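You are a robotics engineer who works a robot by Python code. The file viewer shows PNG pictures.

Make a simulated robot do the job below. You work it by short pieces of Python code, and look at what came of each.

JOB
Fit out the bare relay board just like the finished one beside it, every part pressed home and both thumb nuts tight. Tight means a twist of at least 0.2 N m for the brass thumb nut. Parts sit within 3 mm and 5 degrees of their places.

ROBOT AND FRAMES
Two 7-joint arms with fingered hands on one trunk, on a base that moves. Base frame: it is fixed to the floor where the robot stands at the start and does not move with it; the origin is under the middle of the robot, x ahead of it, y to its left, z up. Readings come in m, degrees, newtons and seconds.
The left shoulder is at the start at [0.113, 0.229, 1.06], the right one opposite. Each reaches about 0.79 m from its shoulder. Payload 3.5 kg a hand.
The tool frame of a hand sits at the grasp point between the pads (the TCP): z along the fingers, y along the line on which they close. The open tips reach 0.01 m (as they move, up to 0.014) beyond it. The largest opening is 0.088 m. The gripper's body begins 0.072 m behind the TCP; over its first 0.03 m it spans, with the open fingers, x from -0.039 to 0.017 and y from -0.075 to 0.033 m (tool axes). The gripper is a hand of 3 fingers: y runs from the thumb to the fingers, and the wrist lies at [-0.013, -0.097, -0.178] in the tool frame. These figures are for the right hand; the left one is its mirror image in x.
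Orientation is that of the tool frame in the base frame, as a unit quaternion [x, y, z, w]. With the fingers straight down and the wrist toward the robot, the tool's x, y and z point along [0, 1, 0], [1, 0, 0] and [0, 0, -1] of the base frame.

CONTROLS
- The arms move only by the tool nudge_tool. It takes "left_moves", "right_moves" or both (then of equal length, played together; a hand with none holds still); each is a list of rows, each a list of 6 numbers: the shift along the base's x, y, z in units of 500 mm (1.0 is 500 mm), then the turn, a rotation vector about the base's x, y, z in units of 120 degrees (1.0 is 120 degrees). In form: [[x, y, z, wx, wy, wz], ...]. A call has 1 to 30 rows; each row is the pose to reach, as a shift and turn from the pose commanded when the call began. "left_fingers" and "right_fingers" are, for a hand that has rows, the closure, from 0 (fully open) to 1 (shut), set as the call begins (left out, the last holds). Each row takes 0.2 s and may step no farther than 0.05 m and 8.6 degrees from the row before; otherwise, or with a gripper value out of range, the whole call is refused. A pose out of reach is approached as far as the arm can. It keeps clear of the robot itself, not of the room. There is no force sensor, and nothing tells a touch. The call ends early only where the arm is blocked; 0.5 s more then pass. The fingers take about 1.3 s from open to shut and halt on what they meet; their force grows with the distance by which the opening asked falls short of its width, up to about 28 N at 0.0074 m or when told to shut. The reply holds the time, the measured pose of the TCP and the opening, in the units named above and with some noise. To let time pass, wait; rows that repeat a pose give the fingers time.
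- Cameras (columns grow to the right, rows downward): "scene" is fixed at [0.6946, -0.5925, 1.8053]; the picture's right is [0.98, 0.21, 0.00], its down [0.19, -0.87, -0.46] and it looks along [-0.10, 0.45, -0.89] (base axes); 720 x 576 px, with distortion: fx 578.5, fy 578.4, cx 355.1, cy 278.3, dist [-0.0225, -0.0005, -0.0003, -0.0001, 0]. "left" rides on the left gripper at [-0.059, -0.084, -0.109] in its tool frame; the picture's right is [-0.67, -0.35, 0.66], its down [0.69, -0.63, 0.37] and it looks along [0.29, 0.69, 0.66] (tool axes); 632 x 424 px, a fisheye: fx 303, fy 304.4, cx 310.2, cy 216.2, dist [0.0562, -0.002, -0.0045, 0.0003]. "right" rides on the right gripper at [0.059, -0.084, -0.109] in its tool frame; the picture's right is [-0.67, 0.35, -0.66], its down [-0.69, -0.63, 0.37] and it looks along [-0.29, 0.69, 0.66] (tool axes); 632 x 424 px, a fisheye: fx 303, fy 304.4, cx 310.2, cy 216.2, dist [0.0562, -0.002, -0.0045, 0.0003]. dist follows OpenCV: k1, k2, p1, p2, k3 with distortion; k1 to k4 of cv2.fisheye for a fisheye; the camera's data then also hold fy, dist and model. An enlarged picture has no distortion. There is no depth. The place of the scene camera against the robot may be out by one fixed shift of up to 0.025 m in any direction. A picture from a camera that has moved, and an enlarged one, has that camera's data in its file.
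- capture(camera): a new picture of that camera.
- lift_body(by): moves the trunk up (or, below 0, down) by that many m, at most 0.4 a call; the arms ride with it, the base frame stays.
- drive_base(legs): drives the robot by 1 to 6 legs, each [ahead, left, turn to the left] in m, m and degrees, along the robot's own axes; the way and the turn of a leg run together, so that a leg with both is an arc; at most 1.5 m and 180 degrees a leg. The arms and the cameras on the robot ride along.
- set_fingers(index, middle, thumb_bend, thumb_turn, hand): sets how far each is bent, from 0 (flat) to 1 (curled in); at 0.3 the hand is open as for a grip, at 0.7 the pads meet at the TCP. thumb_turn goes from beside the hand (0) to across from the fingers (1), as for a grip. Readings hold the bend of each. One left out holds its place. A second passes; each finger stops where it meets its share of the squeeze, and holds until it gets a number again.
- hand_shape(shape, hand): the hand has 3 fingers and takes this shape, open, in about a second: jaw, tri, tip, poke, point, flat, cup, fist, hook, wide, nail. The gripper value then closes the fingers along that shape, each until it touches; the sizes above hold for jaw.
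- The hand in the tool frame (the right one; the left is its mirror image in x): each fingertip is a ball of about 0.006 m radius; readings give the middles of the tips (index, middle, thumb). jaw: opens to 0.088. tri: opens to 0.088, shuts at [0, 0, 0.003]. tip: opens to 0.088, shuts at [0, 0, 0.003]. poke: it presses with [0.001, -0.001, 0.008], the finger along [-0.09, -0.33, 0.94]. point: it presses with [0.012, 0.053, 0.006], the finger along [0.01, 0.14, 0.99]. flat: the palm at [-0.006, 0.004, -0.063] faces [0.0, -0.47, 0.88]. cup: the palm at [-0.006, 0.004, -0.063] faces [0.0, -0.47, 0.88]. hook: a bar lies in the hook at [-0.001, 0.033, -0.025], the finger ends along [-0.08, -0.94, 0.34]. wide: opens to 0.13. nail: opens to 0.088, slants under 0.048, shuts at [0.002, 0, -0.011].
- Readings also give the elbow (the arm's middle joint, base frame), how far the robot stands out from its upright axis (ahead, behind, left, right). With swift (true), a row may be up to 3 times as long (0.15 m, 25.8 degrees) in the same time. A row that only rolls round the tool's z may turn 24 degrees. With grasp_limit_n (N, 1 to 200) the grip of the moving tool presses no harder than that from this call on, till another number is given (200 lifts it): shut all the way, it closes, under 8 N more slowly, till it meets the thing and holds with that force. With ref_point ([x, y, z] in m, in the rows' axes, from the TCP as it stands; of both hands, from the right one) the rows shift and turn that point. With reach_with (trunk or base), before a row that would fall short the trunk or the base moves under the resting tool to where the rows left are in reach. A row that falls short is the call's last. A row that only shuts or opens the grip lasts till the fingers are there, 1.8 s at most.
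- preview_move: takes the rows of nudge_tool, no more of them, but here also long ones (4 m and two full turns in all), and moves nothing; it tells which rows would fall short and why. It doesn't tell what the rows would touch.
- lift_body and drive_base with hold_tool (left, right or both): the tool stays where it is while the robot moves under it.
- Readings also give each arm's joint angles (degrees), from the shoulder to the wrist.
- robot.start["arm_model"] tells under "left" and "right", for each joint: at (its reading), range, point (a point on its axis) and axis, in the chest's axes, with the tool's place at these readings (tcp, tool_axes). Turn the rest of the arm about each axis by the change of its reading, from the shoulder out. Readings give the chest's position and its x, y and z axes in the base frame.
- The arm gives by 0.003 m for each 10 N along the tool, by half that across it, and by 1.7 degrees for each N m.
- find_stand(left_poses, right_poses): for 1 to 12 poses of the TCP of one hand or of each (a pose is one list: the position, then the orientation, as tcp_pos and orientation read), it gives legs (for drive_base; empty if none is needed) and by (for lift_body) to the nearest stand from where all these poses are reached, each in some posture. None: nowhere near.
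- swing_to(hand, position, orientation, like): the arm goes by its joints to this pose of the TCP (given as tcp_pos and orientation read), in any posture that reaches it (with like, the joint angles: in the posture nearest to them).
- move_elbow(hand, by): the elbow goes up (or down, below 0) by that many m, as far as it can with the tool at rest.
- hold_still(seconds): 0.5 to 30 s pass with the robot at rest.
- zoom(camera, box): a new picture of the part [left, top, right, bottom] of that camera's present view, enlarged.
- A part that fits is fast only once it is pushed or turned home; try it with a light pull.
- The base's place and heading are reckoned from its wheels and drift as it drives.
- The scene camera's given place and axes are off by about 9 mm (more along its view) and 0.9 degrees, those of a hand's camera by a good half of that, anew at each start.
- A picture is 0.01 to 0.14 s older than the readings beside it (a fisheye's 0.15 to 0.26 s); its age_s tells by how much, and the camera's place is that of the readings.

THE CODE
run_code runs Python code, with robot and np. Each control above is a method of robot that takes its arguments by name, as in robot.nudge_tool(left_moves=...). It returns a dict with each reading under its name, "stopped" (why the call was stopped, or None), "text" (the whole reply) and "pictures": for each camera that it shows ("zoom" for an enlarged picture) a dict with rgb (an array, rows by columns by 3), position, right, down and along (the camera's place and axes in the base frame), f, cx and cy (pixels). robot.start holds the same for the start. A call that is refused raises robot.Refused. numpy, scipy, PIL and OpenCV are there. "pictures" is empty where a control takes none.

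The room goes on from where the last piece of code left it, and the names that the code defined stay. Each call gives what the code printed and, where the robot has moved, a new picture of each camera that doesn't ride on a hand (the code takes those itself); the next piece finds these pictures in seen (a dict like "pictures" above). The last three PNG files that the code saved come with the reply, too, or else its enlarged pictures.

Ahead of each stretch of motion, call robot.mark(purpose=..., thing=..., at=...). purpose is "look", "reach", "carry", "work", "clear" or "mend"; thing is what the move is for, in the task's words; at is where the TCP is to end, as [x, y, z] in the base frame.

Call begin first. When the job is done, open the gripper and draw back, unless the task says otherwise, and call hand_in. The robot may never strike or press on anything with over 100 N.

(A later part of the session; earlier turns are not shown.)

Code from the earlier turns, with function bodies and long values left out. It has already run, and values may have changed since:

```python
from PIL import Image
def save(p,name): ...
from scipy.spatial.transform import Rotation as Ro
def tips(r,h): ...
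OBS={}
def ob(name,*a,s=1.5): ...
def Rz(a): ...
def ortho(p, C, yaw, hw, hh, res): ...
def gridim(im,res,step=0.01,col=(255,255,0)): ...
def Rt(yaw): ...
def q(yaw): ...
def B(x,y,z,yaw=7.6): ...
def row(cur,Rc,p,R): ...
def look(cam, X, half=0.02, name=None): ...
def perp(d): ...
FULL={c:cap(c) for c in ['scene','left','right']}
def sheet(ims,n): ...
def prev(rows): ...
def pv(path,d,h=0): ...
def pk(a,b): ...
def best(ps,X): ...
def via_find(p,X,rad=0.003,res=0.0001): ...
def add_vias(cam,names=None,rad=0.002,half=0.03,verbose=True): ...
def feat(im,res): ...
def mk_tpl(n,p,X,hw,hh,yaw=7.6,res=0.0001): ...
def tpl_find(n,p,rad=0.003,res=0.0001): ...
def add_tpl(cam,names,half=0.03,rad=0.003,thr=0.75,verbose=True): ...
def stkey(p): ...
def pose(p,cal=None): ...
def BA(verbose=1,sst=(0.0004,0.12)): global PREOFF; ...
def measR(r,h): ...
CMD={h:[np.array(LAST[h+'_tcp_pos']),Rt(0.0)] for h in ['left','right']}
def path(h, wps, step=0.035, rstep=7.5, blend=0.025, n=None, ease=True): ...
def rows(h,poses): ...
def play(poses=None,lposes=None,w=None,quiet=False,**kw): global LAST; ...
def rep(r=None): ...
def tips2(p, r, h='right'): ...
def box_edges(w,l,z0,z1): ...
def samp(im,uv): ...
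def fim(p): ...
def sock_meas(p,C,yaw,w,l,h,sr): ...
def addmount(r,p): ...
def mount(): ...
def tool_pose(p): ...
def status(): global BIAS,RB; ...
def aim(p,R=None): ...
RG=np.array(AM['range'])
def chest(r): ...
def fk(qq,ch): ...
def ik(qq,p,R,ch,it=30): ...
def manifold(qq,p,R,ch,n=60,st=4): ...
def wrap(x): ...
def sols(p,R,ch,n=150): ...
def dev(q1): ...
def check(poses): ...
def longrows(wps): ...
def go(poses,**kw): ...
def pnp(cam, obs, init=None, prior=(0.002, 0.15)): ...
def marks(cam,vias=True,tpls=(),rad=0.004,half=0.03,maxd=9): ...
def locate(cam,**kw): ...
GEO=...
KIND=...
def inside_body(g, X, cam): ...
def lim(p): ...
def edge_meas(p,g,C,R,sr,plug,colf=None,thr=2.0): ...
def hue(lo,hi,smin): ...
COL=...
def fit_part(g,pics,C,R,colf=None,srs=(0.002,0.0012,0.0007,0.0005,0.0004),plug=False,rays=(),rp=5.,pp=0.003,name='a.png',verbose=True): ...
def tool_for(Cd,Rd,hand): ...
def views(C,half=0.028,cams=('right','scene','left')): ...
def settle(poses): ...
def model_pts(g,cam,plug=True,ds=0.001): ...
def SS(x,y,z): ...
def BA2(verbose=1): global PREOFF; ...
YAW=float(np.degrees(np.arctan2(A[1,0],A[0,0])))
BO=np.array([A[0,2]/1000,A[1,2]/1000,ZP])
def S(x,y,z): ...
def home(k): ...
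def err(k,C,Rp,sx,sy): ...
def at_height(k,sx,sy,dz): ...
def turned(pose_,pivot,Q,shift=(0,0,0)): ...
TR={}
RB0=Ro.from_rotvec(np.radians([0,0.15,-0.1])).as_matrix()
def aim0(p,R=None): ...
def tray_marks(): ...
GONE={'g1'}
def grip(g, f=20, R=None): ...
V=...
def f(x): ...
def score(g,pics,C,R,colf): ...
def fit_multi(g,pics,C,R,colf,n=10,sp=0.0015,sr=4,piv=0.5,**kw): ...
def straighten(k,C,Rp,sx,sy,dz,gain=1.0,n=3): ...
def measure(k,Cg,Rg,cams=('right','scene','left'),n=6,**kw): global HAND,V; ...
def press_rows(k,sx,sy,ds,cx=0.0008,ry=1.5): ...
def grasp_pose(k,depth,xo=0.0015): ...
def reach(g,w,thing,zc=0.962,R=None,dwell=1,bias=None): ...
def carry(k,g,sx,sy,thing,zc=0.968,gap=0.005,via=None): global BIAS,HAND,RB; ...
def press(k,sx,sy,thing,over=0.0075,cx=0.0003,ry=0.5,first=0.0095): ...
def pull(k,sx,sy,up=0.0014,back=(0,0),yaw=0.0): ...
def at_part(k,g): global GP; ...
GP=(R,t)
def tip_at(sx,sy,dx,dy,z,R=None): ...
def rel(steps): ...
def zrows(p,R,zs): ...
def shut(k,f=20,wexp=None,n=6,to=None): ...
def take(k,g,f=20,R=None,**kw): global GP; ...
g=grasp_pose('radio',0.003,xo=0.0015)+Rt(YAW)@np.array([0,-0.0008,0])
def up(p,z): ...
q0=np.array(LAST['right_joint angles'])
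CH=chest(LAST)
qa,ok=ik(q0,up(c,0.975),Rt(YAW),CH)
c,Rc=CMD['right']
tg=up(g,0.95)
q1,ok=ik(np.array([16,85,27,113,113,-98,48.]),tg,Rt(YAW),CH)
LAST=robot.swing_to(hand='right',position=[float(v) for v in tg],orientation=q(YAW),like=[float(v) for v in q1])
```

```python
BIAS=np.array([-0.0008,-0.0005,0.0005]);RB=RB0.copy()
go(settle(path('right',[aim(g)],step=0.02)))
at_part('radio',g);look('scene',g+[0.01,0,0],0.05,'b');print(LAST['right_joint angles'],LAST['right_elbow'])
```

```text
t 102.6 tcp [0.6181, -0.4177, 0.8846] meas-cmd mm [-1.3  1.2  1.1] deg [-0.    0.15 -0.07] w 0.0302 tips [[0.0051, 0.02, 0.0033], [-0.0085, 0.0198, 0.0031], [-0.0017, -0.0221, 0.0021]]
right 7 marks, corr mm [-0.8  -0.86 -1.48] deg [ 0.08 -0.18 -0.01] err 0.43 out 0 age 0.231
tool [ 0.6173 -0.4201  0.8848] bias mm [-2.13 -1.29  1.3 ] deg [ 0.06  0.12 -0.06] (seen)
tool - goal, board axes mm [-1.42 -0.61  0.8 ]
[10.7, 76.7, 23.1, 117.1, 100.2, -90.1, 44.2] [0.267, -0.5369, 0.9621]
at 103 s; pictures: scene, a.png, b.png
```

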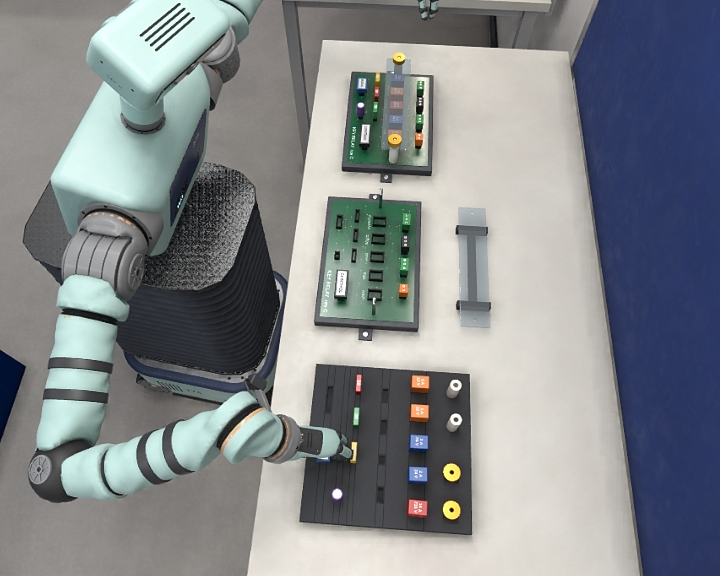

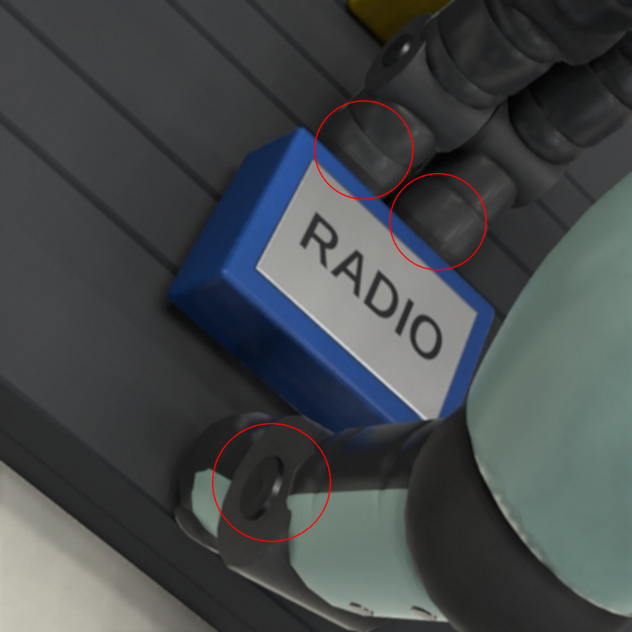

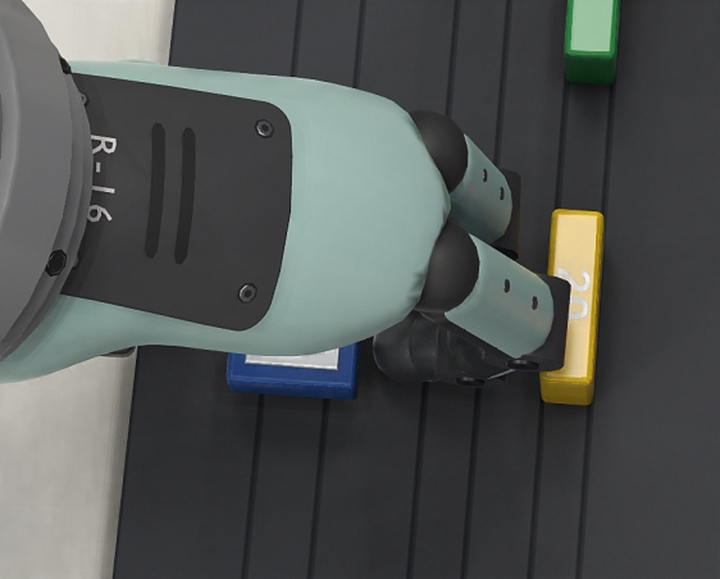

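```python
BIAS0=np.array([-0.001,0.0002,-0.0004])
take('radio',g)
C,Rp=carry('radio',g,-64,72,'RADIO module',zc=0.96);print(LAST['right_joint angles'],LAST['right_elbow'])
```

```text
t 104.3 tcp [0.6194, -0.4171, 0.8847] meas-cmd mm [-1.3  1.   2. ] deg [0.05 0.28 0.13] w 0.0154 tips [[0.0036, 0.0152, 0.0036], [-0.0096, 0.015, 0.0035], [-0.0005, -0.0148, 0.0031]]
t 109.3 tcp [0.5528, 0.005, 0.9113] meas-cmd mm [-0.4  1.4 -0. ] deg [-0.    0.15 -0.07] w 0.0144 tips [[0.0049, 0.0137, 0.0033], [-0.0096, 0.015, 0.0035], [-0.0008, -0.0145, 0.0032]]
right 11 marks, corr mm [ 0.76  0.12 -1.29] deg [ 0.02  0.02 -0.02] err 0.25 out 0 age 0.217
left 20 marks, corr mm [-0.04  0.83  0.48] deg [ 0.03  0.05 -0.06] err 0.23 out 0 age 0.193
tool [0.5529 0.0038 0.9109] bias mm [-0.23  0.24 -0.4 ] deg [-0.01  0.21 -0.1 ] (seen)
scores [440, 440, 440, 440, 440, 242]
fit [0.5528 0.0031 0.9136] rot [-0.86 -0.02  0.92] n [168, 214, 224] med 0.079
plug tip from socket mouth mm [1.25 0.41 4.67]  top above home 12.67  top xy [1.24 0.74]
in hand [-0.0007 -0.0002 -0.0027]
[106.7, 40.0, -67.8, 131.3, 107.7, -126.5, 148.0] [0.5463, -0.2927, 1.0819]
at 109 s; pictures: scene, a.png
```

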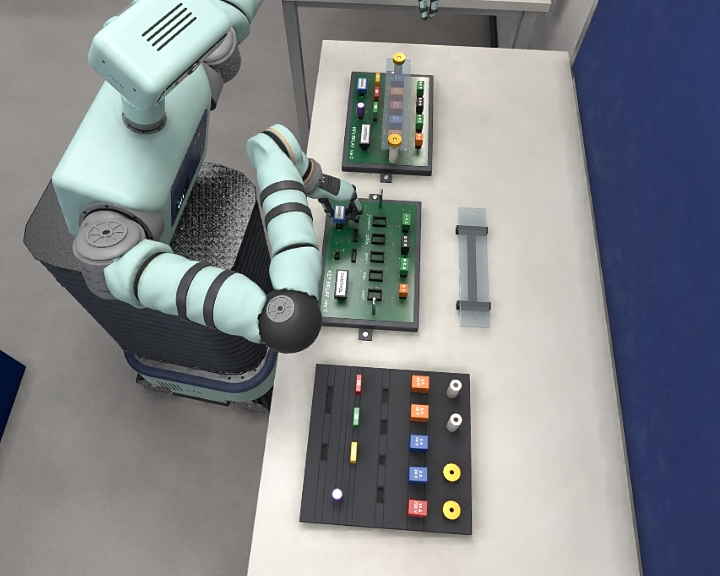

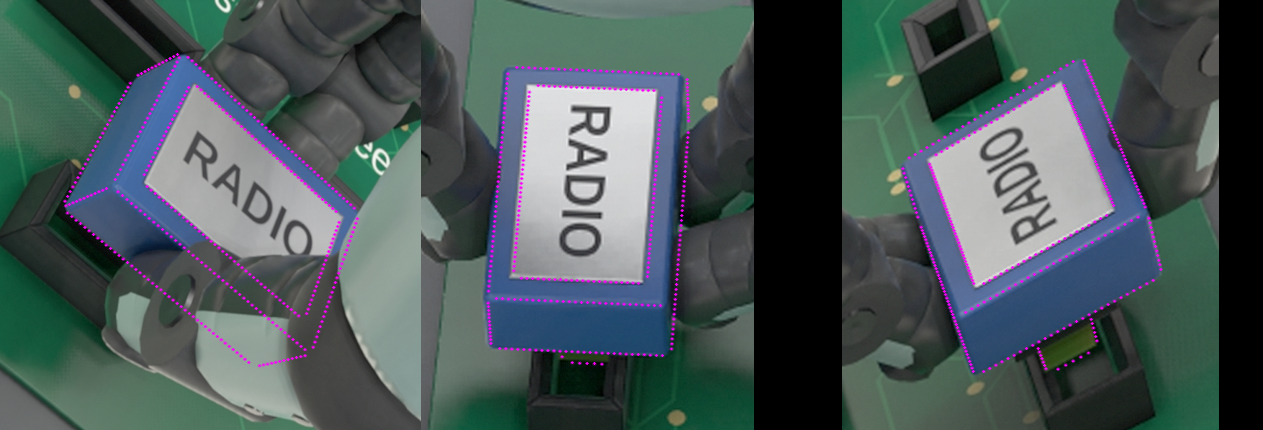

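```python
def seated(k,C,Rp):
    rv=np.degrees(Ro.from_matrix(Rz(-YAW)@Rp).as_rotvec())
    return C[2]-home(k)<0.0005 and np.hypot(rv[0],rv[1])<2.5
C,Rp=press('radio',-64,72,'RADIO module')
if seated('radio',C,Rp): pull('radio',-64,72)
print(LAST['right_joint angles'],LAST['right_elbow'])
def trip(g,sx,sy,zc=0.962,zc2=0.962,yaw=None):
    yaw=YAW if yaw is None else yaw
    c=CMD['right'][0];w=[(up(c,zc),YAW),(up(g,zc),yaw),(g,yaw),(up(g,zc2),yaw),(S(sx,sy,zc2),yaw),(S(sx,sy,0.895),yaw)]
    return robot.preview_move(right_moves=longrows(w))['text'].split('\n')[0][:150]
for k,s in(('f30',(-31,0)),('f50',(-31,44)),('f20',(-31,88))): print(k,trip(grasp_pose(k,0.005),*s))
```

```text
t 111.4 tcp [0.5533, 0.0032, 0.8959] meas-cmd mm [1.  0.4 4.7] deg [ 0.01 -0.26 -0.05] w 0.0153 tips [[0.0049, 0.0137, 0.0033], [-0.0089, 0.0146, 0.0025], [-0.0008, -0.0145, 0.0032]]
right 10 marks, corr mm [0.22 0.51 0.51] deg [-0.06  0.06 -0.07] err 0.14 out 0 age 0.213
left 20 marks, corr mm [-0.73  1.    0.37] deg [ 0.05  0.02 -0.06] err 0.15 out 0 age 0.189
tool [0.5518 0.0034 0.8968] bias mm [-0.48  0.57  5.68] deg [-0.02 -0.08 -0.05] (seen)
scores [517, 517, 514, 514, 514, 268]
fit [0.5517 0.0022 0.9009] rot [-0.25 -0.45 -0.07] n [173, 254, 227] med 0.065
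plug tip from socket mouth mm [ 0.15 -0.16 -8.06]  top above home -0.06  top xy [-0.02 -0.06]
in hand [-0.0011 -0.0003 -0.004 ]
t 112.3 tcp [0.5525, 0.0032, 0.8989] meas-cmd mm [ 0.2  0.4 -0.2] deg [-0.1   0.14 -0.04] w 0.0149 tips [[0.0049, 0.0137, 0.0033], [-0.0087, 0.015, 0.0037], [-0.0008, -0.0145, 0.0032]]
right 10 marks, corr mm [ 0.22 -0.62 -1.39] deg [ 0.05 -0.02  0.09] err 0.13 out 0 age 0.211
left 20 marks, corr mm [-0.75  0.79 -0.1 ] deg [ 0.02  0.02 -0.12] err 0.23 out 0 age 0.187
tool [0.5516 0.0031 0.8982] bias mm [-0.7   0.36 -0.99] deg [-0.16  0.19 -0.06] (seen)
scores [507, 507, 507]
fit [0.5516 0.0021 0.9008] rot [-0.05 -0.63  0.03] n [172, 247, 226] med 0.072
plug tip from socket mouth mm [ 0.19 -0.19 -8.09]  top above home -0.09  top xy [-0.05 -0.17]
HOLDS
[105.4, 40.0, -69.1, 131.9, 105.4, -125.4, 149.0] [0.5476, -0.2962, 1.0755]
f30 every row is in reach
f50 every row is in reach
f20 every row is in reach
at 112 s; pictures: scene, a.png, b.png
```

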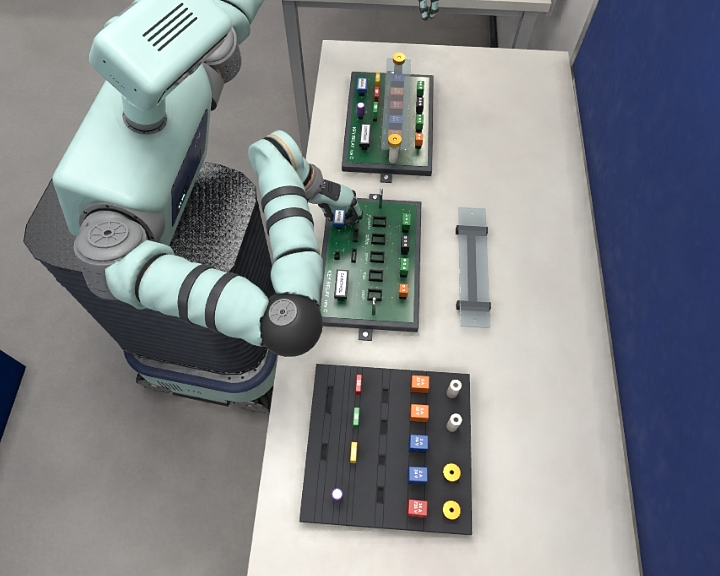

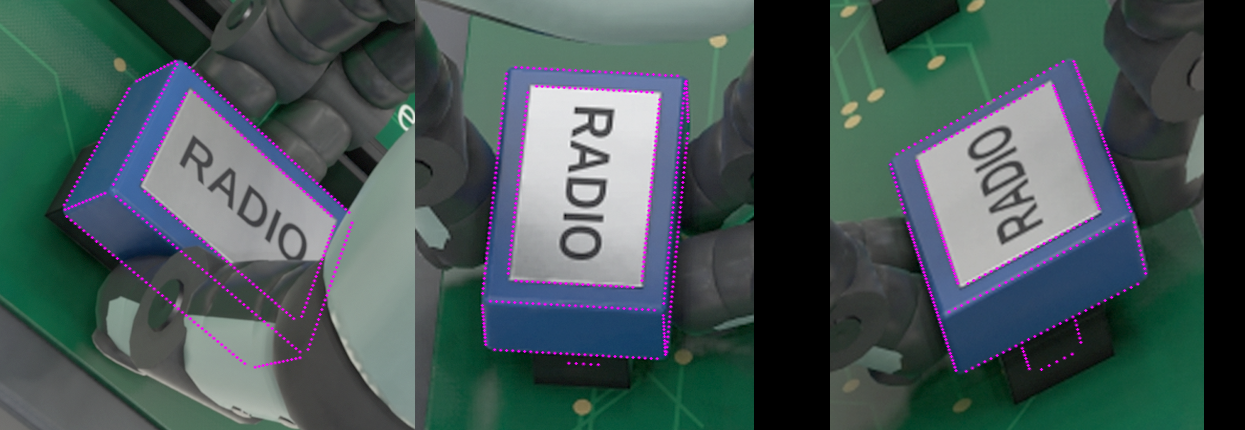

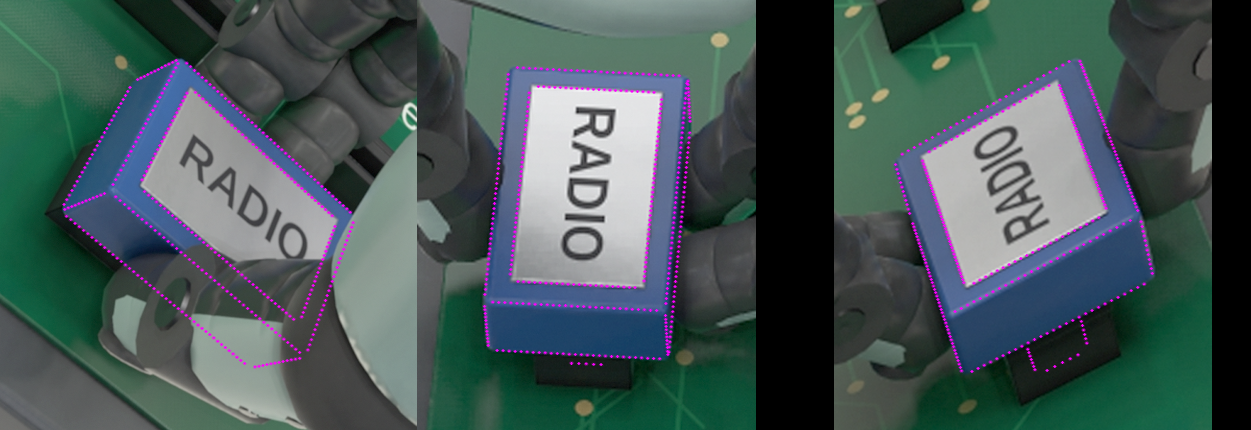

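```python
TRAYB=np.array([-0.0015,-0.0012,0.001])
def reach(g,w,thing,zc=0.962,R=None,dwell=1,bias=None,w0=None):
    c,Rc=CMD['right'];gp,gR=aim0(g,R);gp=g-(TRAYB if bias is None else bias)
    robot.mark(purpose='reach',thing=thing,at=[float(v) for v in g])
    ps=[(c,Rc)]*dwell+path('right',[([c[0],c[1],zc],gR),([gp[0],gp[1],zc],gR),(gp,gR)],blend=0.03)
    ps=settle(ps)
    if w0 is None: return go(ps,w=w)
    t=check(ps)
    if 'every row' not in t: raise RuntimeError(t)
    n=next(i for i,p in enumerate(ps) if p[0][2]>c[2]+0.022)+1   # one opening to let go, another for the next part
    play(ps[:n],w=w0,quiet=True);return go(ps[n:],w=w)
g=grasp_pose('f20',0.006,xo=0.0002)
reach(g,0.028,'yellow 20 fuse');at_part('f20',g);print(LAST['right_joint angles'],LAST['right_elbow'])
```

```text
t 119.0 tcp [0.6688, -0.4129, 0.8864] meas-cmd mm [ 1.   0.4 -0.2] deg [-0.09  0.23 -0.07] w 0.0269 tips [[0.0053, 0.0192, 0.0029], [-0.0097, 0.0196, 0.0029], [-0.0009, -0.0209, 0.0038]]
right 4 marks, corr mm [-0.92 -1.86 -1.61] deg [-0.01  0.02 -0.09] err 0.26 out 0 age 0.23
tool [ 0.6662 -0.4156  0.8866] bias mm [-1.61 -2.3  -0.01] deg [ 0.01  0.26 -0.04] (seen)
tool - goal, board axes mm [-0.25 -1.08 -1.01]
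[24.9, 84.5, 5.0, 108.7, 99.4, -80.9, 42.3] [0.3066, -0.5327, 1.0019]
at 119 s; pictures: scene, a.png
```

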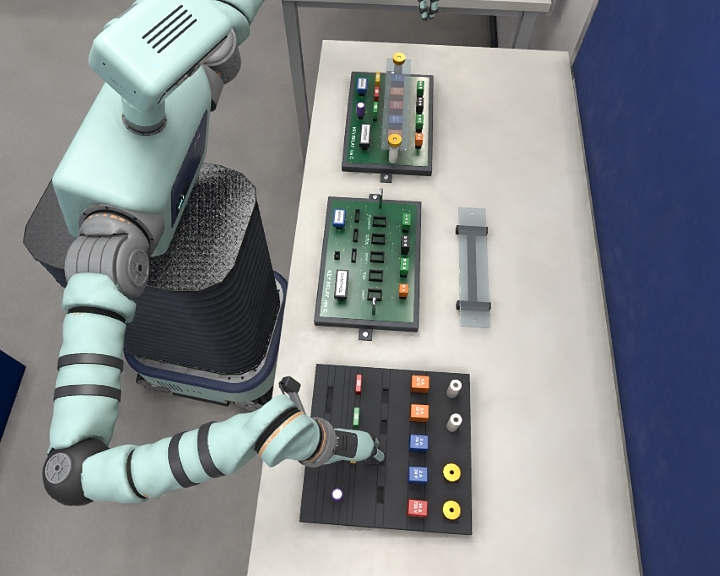

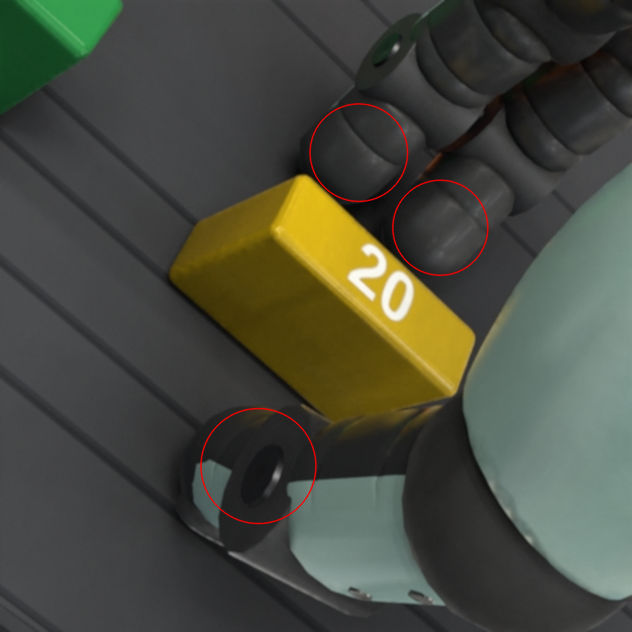

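```python
take('f20',g,n=8)
C,Rp=carry('f20',g,-31,88,'yellow 20 fuse',zc=0.966);print(LAST['right_joint angles'],LAST['right_elbow'])
R,t=tool_pose(FULL['right']);look('scene',t+[0.015,0.01,0.02],0.05,'b');look('left',t+[0.015,0.01,0.02],0.05,'c');
```

```text
t 120.7 tcp [0.6683, -0.4129, 0.8875] meas-cmd mm [ 0.4 -0.7 -0.1] deg [-0.08  0.34 -0.01] w 0.004 tips [[0.0059, 0.0066, 0.0023], [-0.01, 0.0085, 0.0031], [0.0, -0.0089, 0.0026]]
t 126.3 tcp [0.5849, 0.0213, 0.9156] meas-cmd mm [ 0.  -1.3  0.3] deg [-0.09  0.23 -0.07] w 0.0035 tips [[0.0046, 0.0069, 0.0043], [-0.01, 0.0085, 0.0031], [-0.002, -0.0076, 0.0022]]
right 14 marks, corr mm [-1.09  1.35 -1.39] deg [ 0.09 -0.1   0.  ] err 0.19 out 0 age 0.215
left 20 marks, corr mm [-0.61  0.98  0.01] deg [ 0.02  0.03 -0.12] err 0.17 out 0 age 0.192
tool [0.5835 0.0234 0.9148] bias mm [-1.43  0.82 -0.5 ] deg [-0.03  0.22 -0.01] (seen)
scores [200, 199, 195, 191, 175, 168]
fit [0.5838 0.0214 0.9213] rot [-0.83  2.23  2.64] n [87, 103, 109] med 0.112
plug tip from socket mouth mm [ 0.1  -1.57  5.4 ]  top above home 13.38  top xy [ 1.22 -1.13]
in hand [-0.002   0.0001 -0.0065]
[105.2, 37.3, -65.9, 123.2, 104.5, -125.1, 140.3] [0.5498, -0.2828, 1.0705]
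at 126 s; pictures: scene, a.png, b.png, c.png
```

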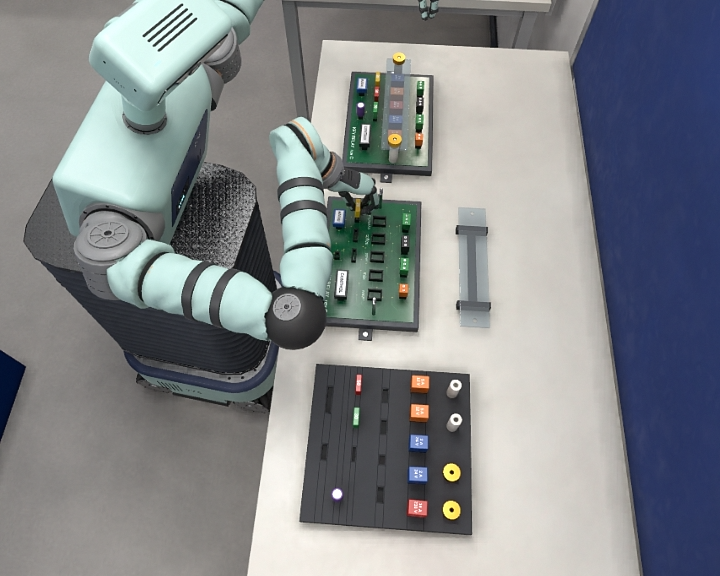

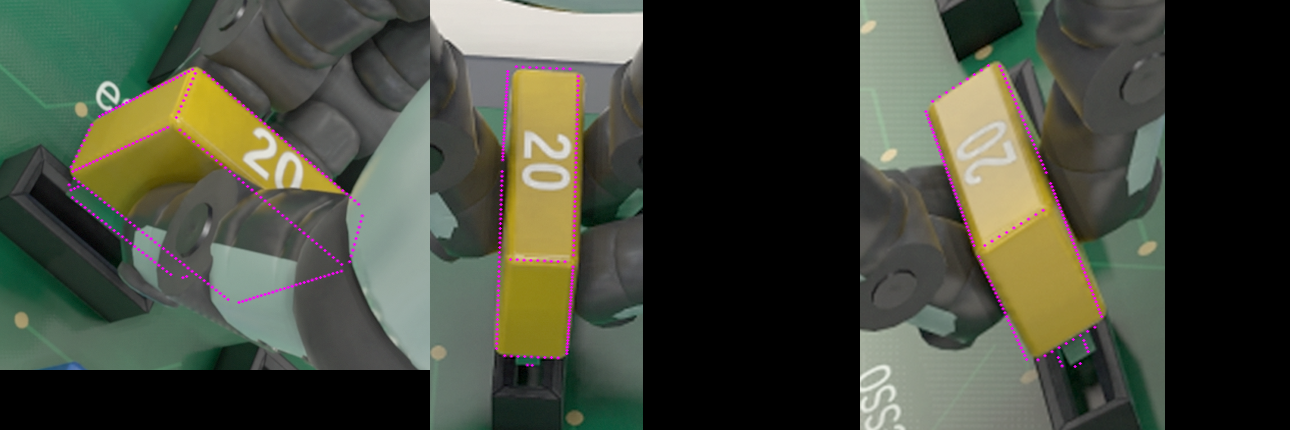

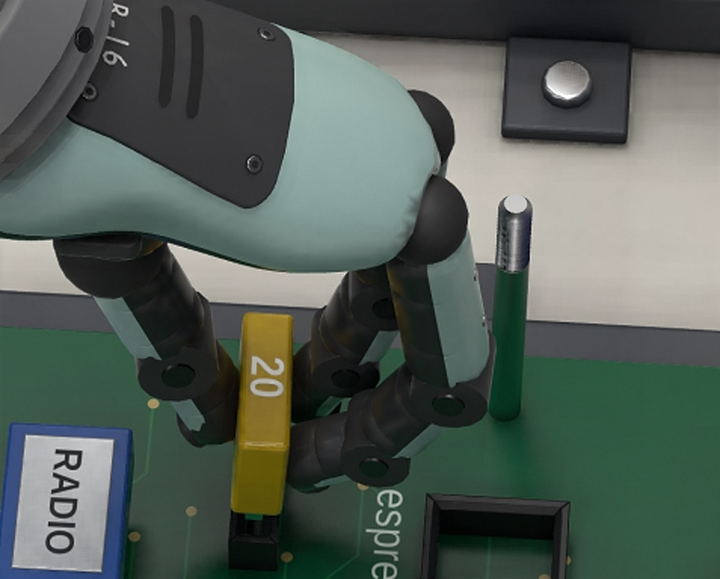

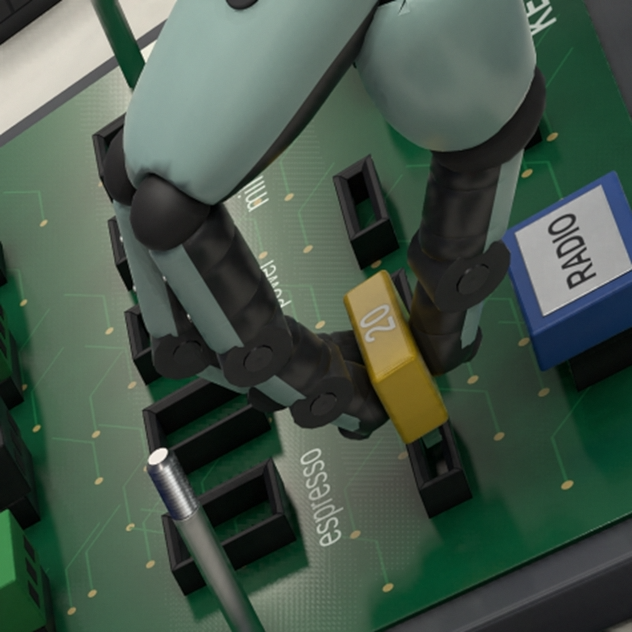

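```python
def tune(kind,items,keys,step=0.0002,it=3):
    G=dict(GEO[kind]);G.setdefault('bev',0.0006)
    def tot(G):
        s=0;out=[]
        for pics,C_,colf in items:
            c_,r_=fit_part(G,pics,C_,Rz(YAW),colf,srs=(0.0008,0.0005),name=None,verbose=False,rp=0.3);s+=score(G,pics,c_,r_,colf)
        return s
    b=tot(G);print(b)
    for i in range(it):
        for k in keys:
            for sg in(1,-1):
                while True:
                    H=dict(G);H[k]+=sg*step*(2 if k=='bev' else 1);s=tot(H)
                    if s>b+0.5: b=s;G=H
                    else: break
    print(b,{k:round(G[k]*1000,2) for k in keys});return G
def traypics(k):
    pics=[o[0] for o in OBS['t_'+k]];return [pics[0]]+[p for p in pics[1:] if p['cam']=='left'][:2]+[p for p in pics[1:] if p['cam']=='right'][-2:]
GEO['fuse']=tune('fuse',[(traypics(k),TR[k][0],COL[k]) for k in('f50','f30')],['w','l','h','bev'],it=2);GEO['fuse']['home']=0.021
GEO['fuse']['ph']=0.029-GEO['fuse']['h']
C,Rp=fit_multi(GEO['fuse'],V,C,Rp,COL['f20'],n=8,sp=0.0007,sr=2);err('f20',C,Rp,-31,88)
ims=[gridim(ortho(p,C,YAW,0.01,0.02,0.00007),0.00007,0.0025) for p in V]
Image.fromarray(sheet(ims,3)).save('b.png')
```

```text
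911.0807776010095
992.6612351620713 {'w': 9.2, 'l': 28.0, 'h': 21.2, 'bev': 0.6}
scores [190, 189, 189, 189, 188, 188]
fit [0.5836 0.0218 0.9213] rot [-1.14  1.64  2.62] n [91, 104, 105] med 0.126
plug tip from socket mouth mm [ 0.28 -1.34  5.38]  top above home 13.36  top xy [ 1.1  -0.74]
at 126 s; pictures: a.png, b.png
```

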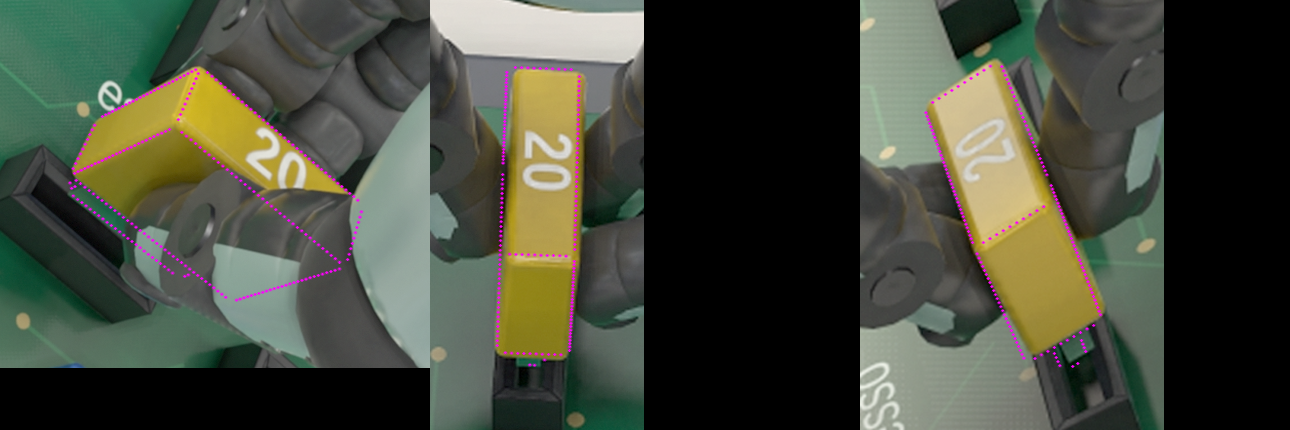

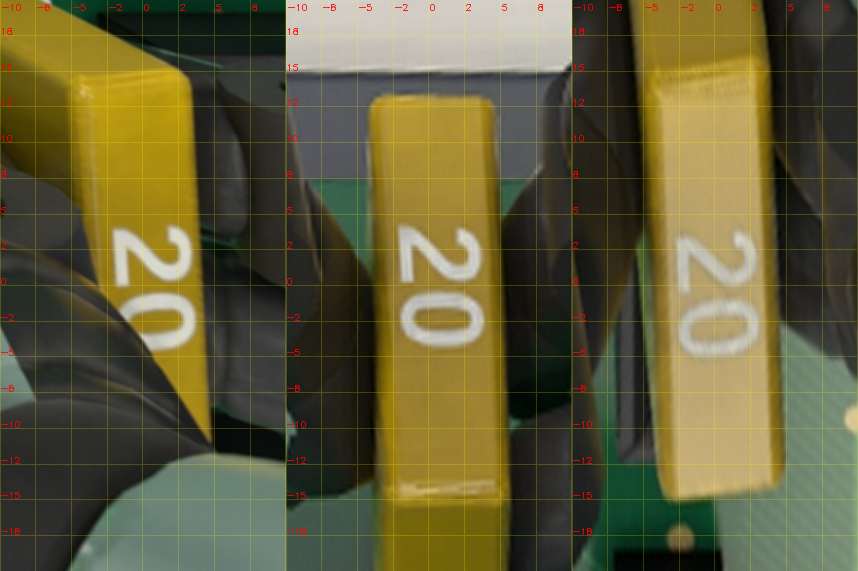

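```python
R,t=tool_pose(FULL['right']);HAND=(R.T@Rp,R.T@(C-t));BIAS=BIAS+np.array([0.0003,0,0])
go(settle([at_height('f20',-31,88,d) for d in(0.0105,0.0082)]))
C,Rp=measure('f20',None,None,n=8);err('f20',C,Rp,-31,88);print(HAND[1])
ims=[gridim(ortho(p,C,YAW,0.01,0.02,0.00007),0.00007,0.0025) for p in V]
Image.fromarray(sheet(ims,3)).save('b.png')
```

```text
t 127.2 tcp [0.5848, 0.0235, 0.9115] meas-cmd mm [1.2 0.2 1.3] deg [-0.19  0.16 -0.05] w 0.0035 tips [[0.0046, 0.0069, 0.0043], [-0.01, 0.0085, 0.0031], [-0.002, -0.0076, 0.0022]]
right 15 marks, corr mm [-1.12 -0.26 -1.85] deg [-0.06  0.05  0.08] err 0.14 out 0 age 0.214
left 19 marks, corr mm [-0.62  0.91  0.11] deg [ 0.04  0.03 -0.11] err 0.17 out 0 age 0.19
tool [0.5823 0.0233 0.9102] bias mm [-1.36 -0.06  0.01] deg [-0.16  0.13 -0.18] (seen)
scores [221, 221, 221, 221, 219, 214]
fit [0.5823 0.0218 0.9167] rot [-0.09  1.93 -0.35] n [83, 111, 96] med 0.078
plug tip from socket mouth mm [-1.21 -0.61  0.79]  top above home 8.77  top xy [-0.23 -0.57]
[-0.0014  0.     -0.0065]
at 127 s; pictures: scene, a.png, b.png
```

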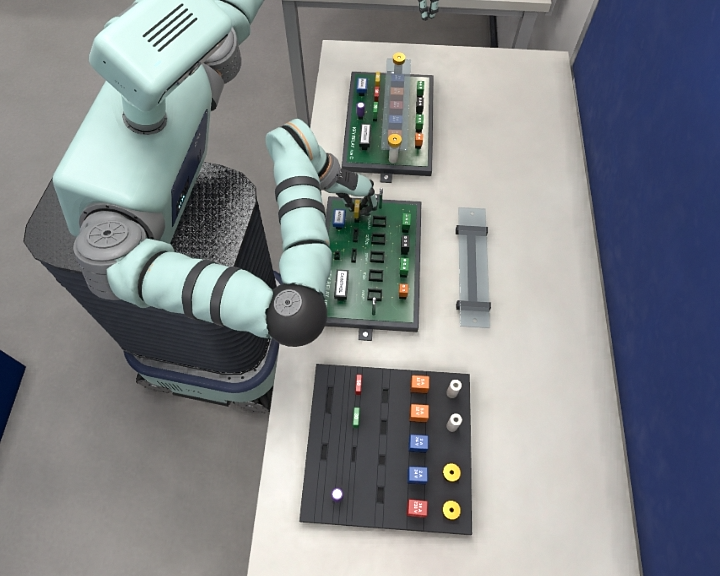

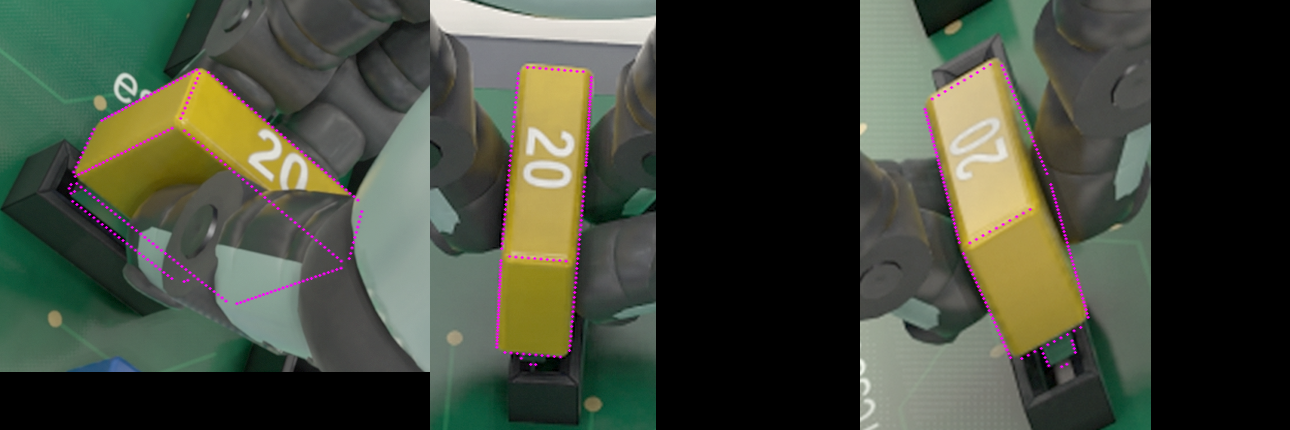

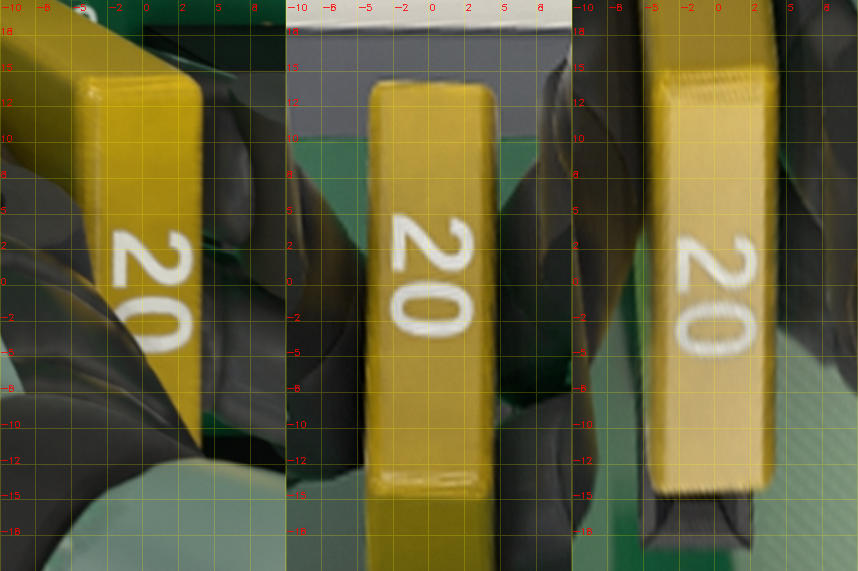

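```python
C,Rp=press('f20',-31,88,'yellow 20 fuse',cx=0,ry=0,first=0.0083);save(V[1],'b.png');save(V[2],'c.png')
```

```text
t 129.1 tcp [0.5832, 0.0232, 0.8998] meas-cmd mm [-0.8 -0.7  5.9] deg [-0.04 -0.11 -0.  ] w 0.0034 tips [[0.0046, 0.0069, 0.0043], [-0.01, 0.0085, 0.0024], [-0.002, -0.0076, 0.0022]]
right 14 marks, corr mm [-0.27 -0.53 -1.13] deg [0.07 0.02 0.01] err 0.22 out 0 age 0.21
left 18 marks, corr mm [-0.98  1.98  0.8 ] deg [ 0.02 -0.03  0.02] err 0.17 out 0 age 0.186
tool [0.583  0.0239 0.8996] bias mm [-1.06 -0.01  5.68] deg [-0.07 -0.12  0.01] (seen)
scores [209, 208, 205, 205, 203, 197]
fit [0.5825 0.0225 0.9076] rot [-0.31  0.77 -0.25] n [84, 110, 95] med 0.104
plug tip from socket mouth mm [-0.26 -0.06 -8.35]  top above home -0.35  top xy [0.13 0.1 ]
in hand [-0.0012 -0.     -0.008 ]
at 129 s; pictures: scene, a.png, b.png, c.png
```

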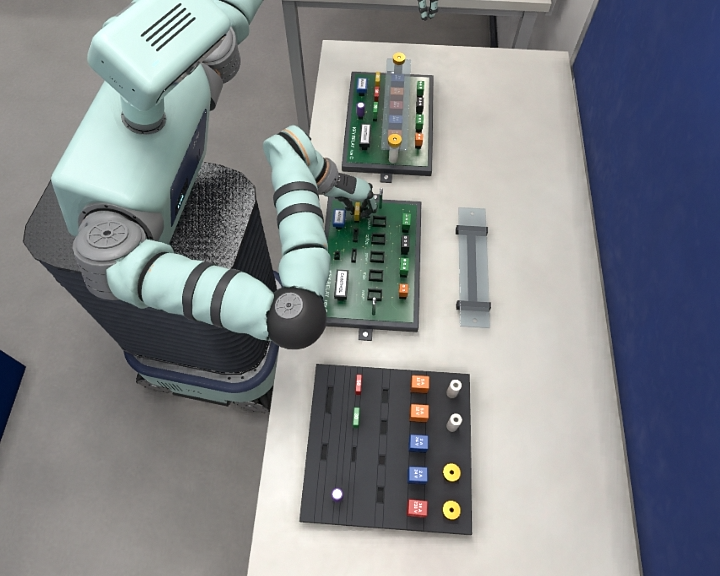

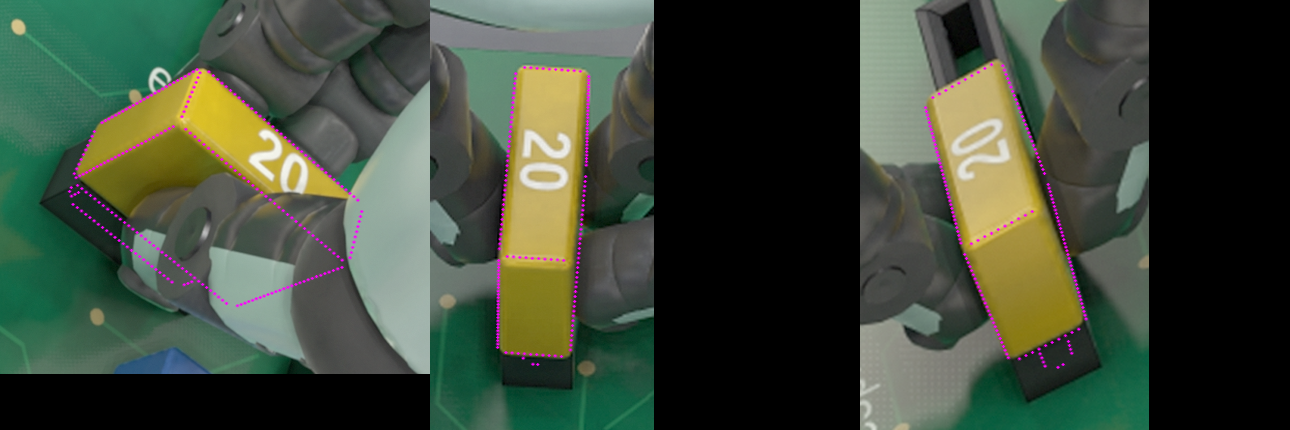

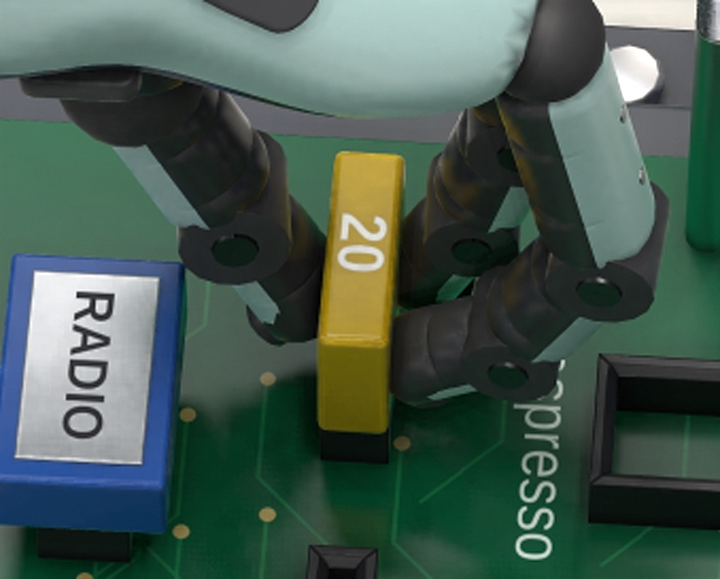

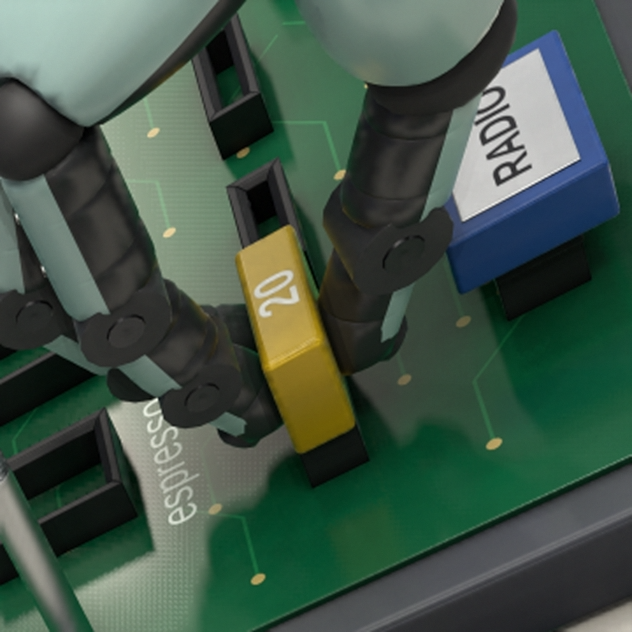

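```python
if pull('f20',-31,88):
    g=grasp_pose('f50',0.006,xo=0.0012)-Rt(YAW)@np.array([0,0.0005,0]);print(trip(g,-31,44))
    reach(g,0.020,'red 50 fuse',w0=0.014);at_part('f50',g);print(LAST['right_joint angles'],LAST['right_elbow'])
```

```text
t 130.0 tcp [0.5844, 0.0228, 0.9006] meas-cmd mm [ 0.4 -1.1 -1.3] deg [-0.22  0.2   0.16] w 0.0034 tips [[0.0043, 0.0069, 0.0032], [-0.01, 0.0079, 0.0024], [0.0003, -0.0085, 0.0019]]
right 14 marks, corr mm [-1.05  0.09 -1.09] deg [-0.03  0.05 -0.01] err 0.15 out 0 age 0.241
left 17 marks, corr mm [-0.11  1.03  0.26] deg [ 0.08  0.02 -0.14] err 0.17 out 0 age 0.184
tool [0.5832 0.0239 0.901 ] bias mm [-0.82 -0.07 -0.95] deg [-0.15  0.28  0.04] (seen)
scores [207, 207, 207]
fit [0.5827 0.0223 0.9075] rot [ 0.13  1.   -0.22] n [79, 111, 94] med 0.087
plug tip from socket mouth mm [-0.26 -0.02 -8.39]  top above home -0.39  top xy [ 0.24 -0.09]
HOLDS
every row is in reach
t 135.3 tcp [0.6536, -0.3044, 0.8868] meas-cmd mm [ 0.4 -1.5 -0. ] deg [ 0.1  -0.09  0.25] w 0.0191 tips [[0.0049, 0.0153, 0.0042], [-0.0091, 0.016, 0.0028], [-0.0003, -0.0174, 0.0029]]
right 5 marks, corr mm [-1.37  0.47 -1.36] deg [-0.07  0.01  0.04] err 0.27 out 0 age 0.23
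tool [ 0.6526 -0.3044  0.8866] bias mm [-0.64 -1.46 -0.23] deg [ 0.11 -0.13  0.15] (seen)
tool - goal, board axes mm [ 0.82 -0.37 -1.23]
[45.1, 86.0, -18.5, 124.1, 91.6, -83.2, 67.8] [0.35, -0.5256, 1.0282]
at 135 s; pictures: scene, b.png, a.png
```

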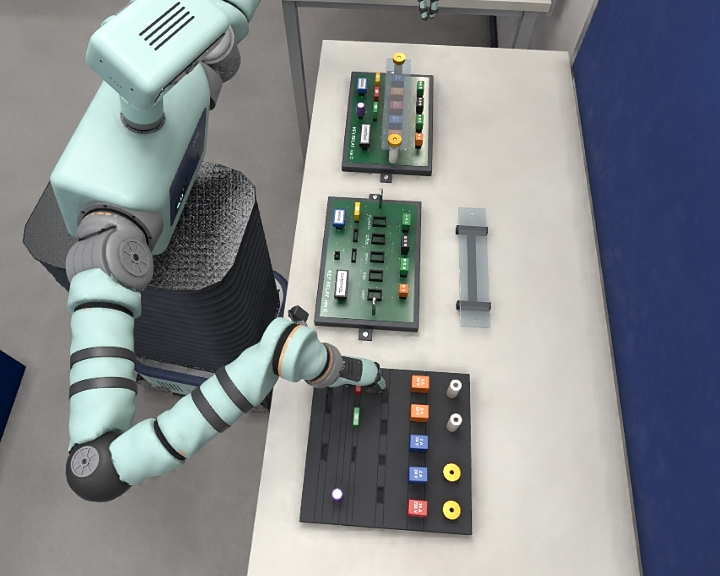

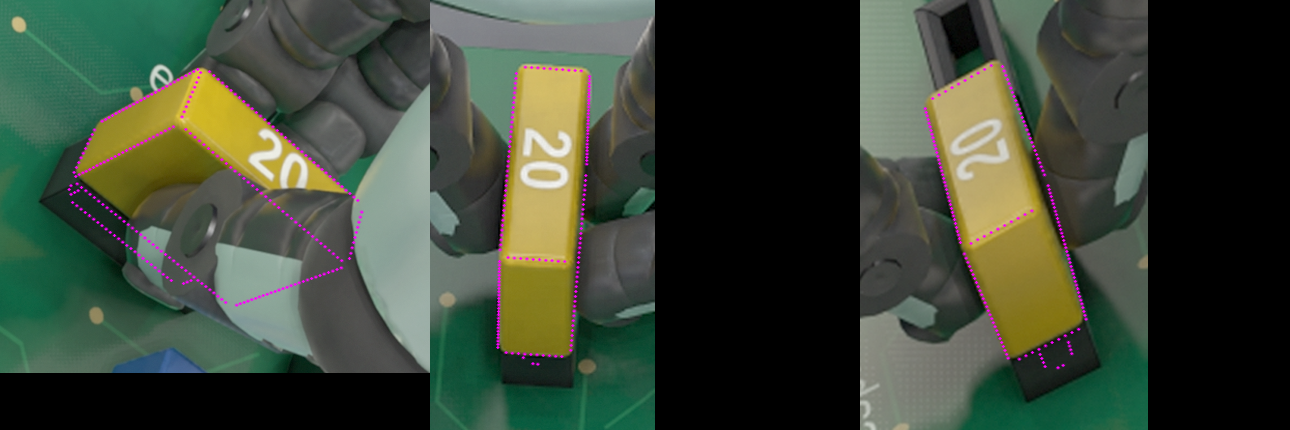

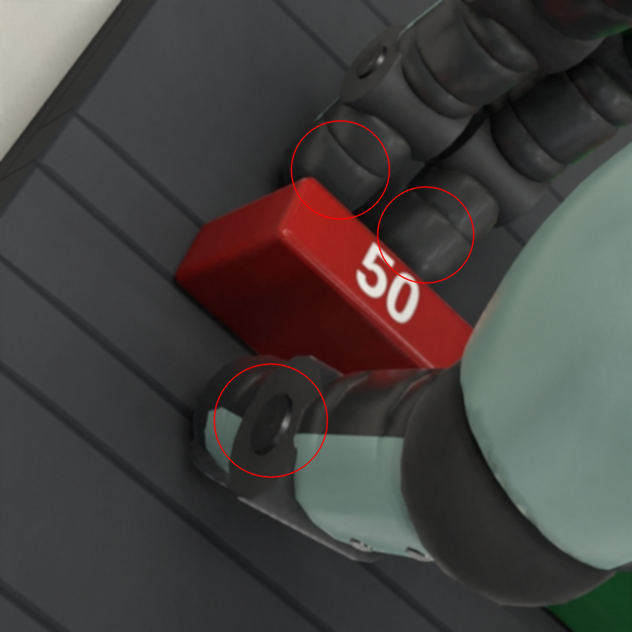

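```python
def carry(k,g,sx,sy,thing,zc=0.968,gap=0.004,via=None):
    global HAND,BIAS,RB
    G=GEO[KIND[k]];R,t=GP;HAND=(R.T@Rz(YAW),R.T@(TR[k][0]-t));GONE.add(k)
    c,Rc=CMD['right'];BIAS=BIAS0.copy();RB=RB0.copy()
    hp,hR=at_height(k,sx,sy,0.008+gap)
    robot.mark(purpose='carry',thing=thing,at=[float(v) for v in at_height(k,sx,sy,0)[0]])
    first=[(c+[0,0,0.005],Rc),(c+[0,0,0.016],Rc)];keep=CMD['right'];CMD['right']=list(first[-1])
    ps=path('right',[([c[0],c[1],zc],hR)]+([(via,hR)] if via is not None else [])+[([hp[0],hp[1],zc],hR),(hp+[0,0,0.002],hR)],blend=0.025);CMD['right']=keep
    go(settle(first+ps+[(hp,hR)]))
    C,Rp=measure(k,None,None,n=8);err(k,C,Rp,sx,sy);print('in hand',HAND[1],LAST['right_joint angles']);return C,Rp
take('f50',g,n=7)
C,Rp=carry('f50',g,-31,44,'red 50 fuse',zc=0.966)
```

```text
t 136.8 tcp [0.6531, -0.3031, 0.8873] meas-cmd mm [ 0.8 -0.4 -0.7] deg [ 0.1   0.03 -0.07] w 0.0016 tips [[0.0056, 0.0058, 0.0026], [-0.0103, 0.0072, 0.003], [-0.001, -0.0095, 0.0018]]
t 140.9 tcp [0.5898, -0.0199, 0.9141] meas-cmd mm [-0.1  0.4 -0.2] deg [-0.09  0.23 -0.07] w 0.0015 tips [[0.0044, 0.0059, 0.0046], [-0.0103, 0.0072, 0.003], [-0.001, -0.0095, 0.0018]]
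right 16 marks, corr mm [-0.67  0.53 -0.59] deg [0.13 0.01 0.  ] err 0.18 out 0 age 0.219
left 21 marks, corr mm [-0.86  1.14  0.76] deg [ 0.07 -0.06 -0.16] err 0.2 out 0 age 0.195
tool [ 0.5885 -0.0204  0.9138] bias mm [-1.4  -0.11 -0.56] deg [-0.04  0.14 -0.02] (seen)
scores [188, 187, 186, 186, 186, 186]
fit [ 0.5879 -0.0217  0.9202] rot [-2.73  2.99 -1.51] n [58, 111, 86] med 0.08
plug tip from socket mouth mm [-1.77 -1.66  4.35]  top above home 12.28  top xy [-0.24 -0.3 ]
in hand [-0.0013 -0.0008 -0.0064] [100.7, 45.0, -63.3, 128.7, 103.3, -123.9, 136.4]
at 141 s; pictures: scene, a.png
```

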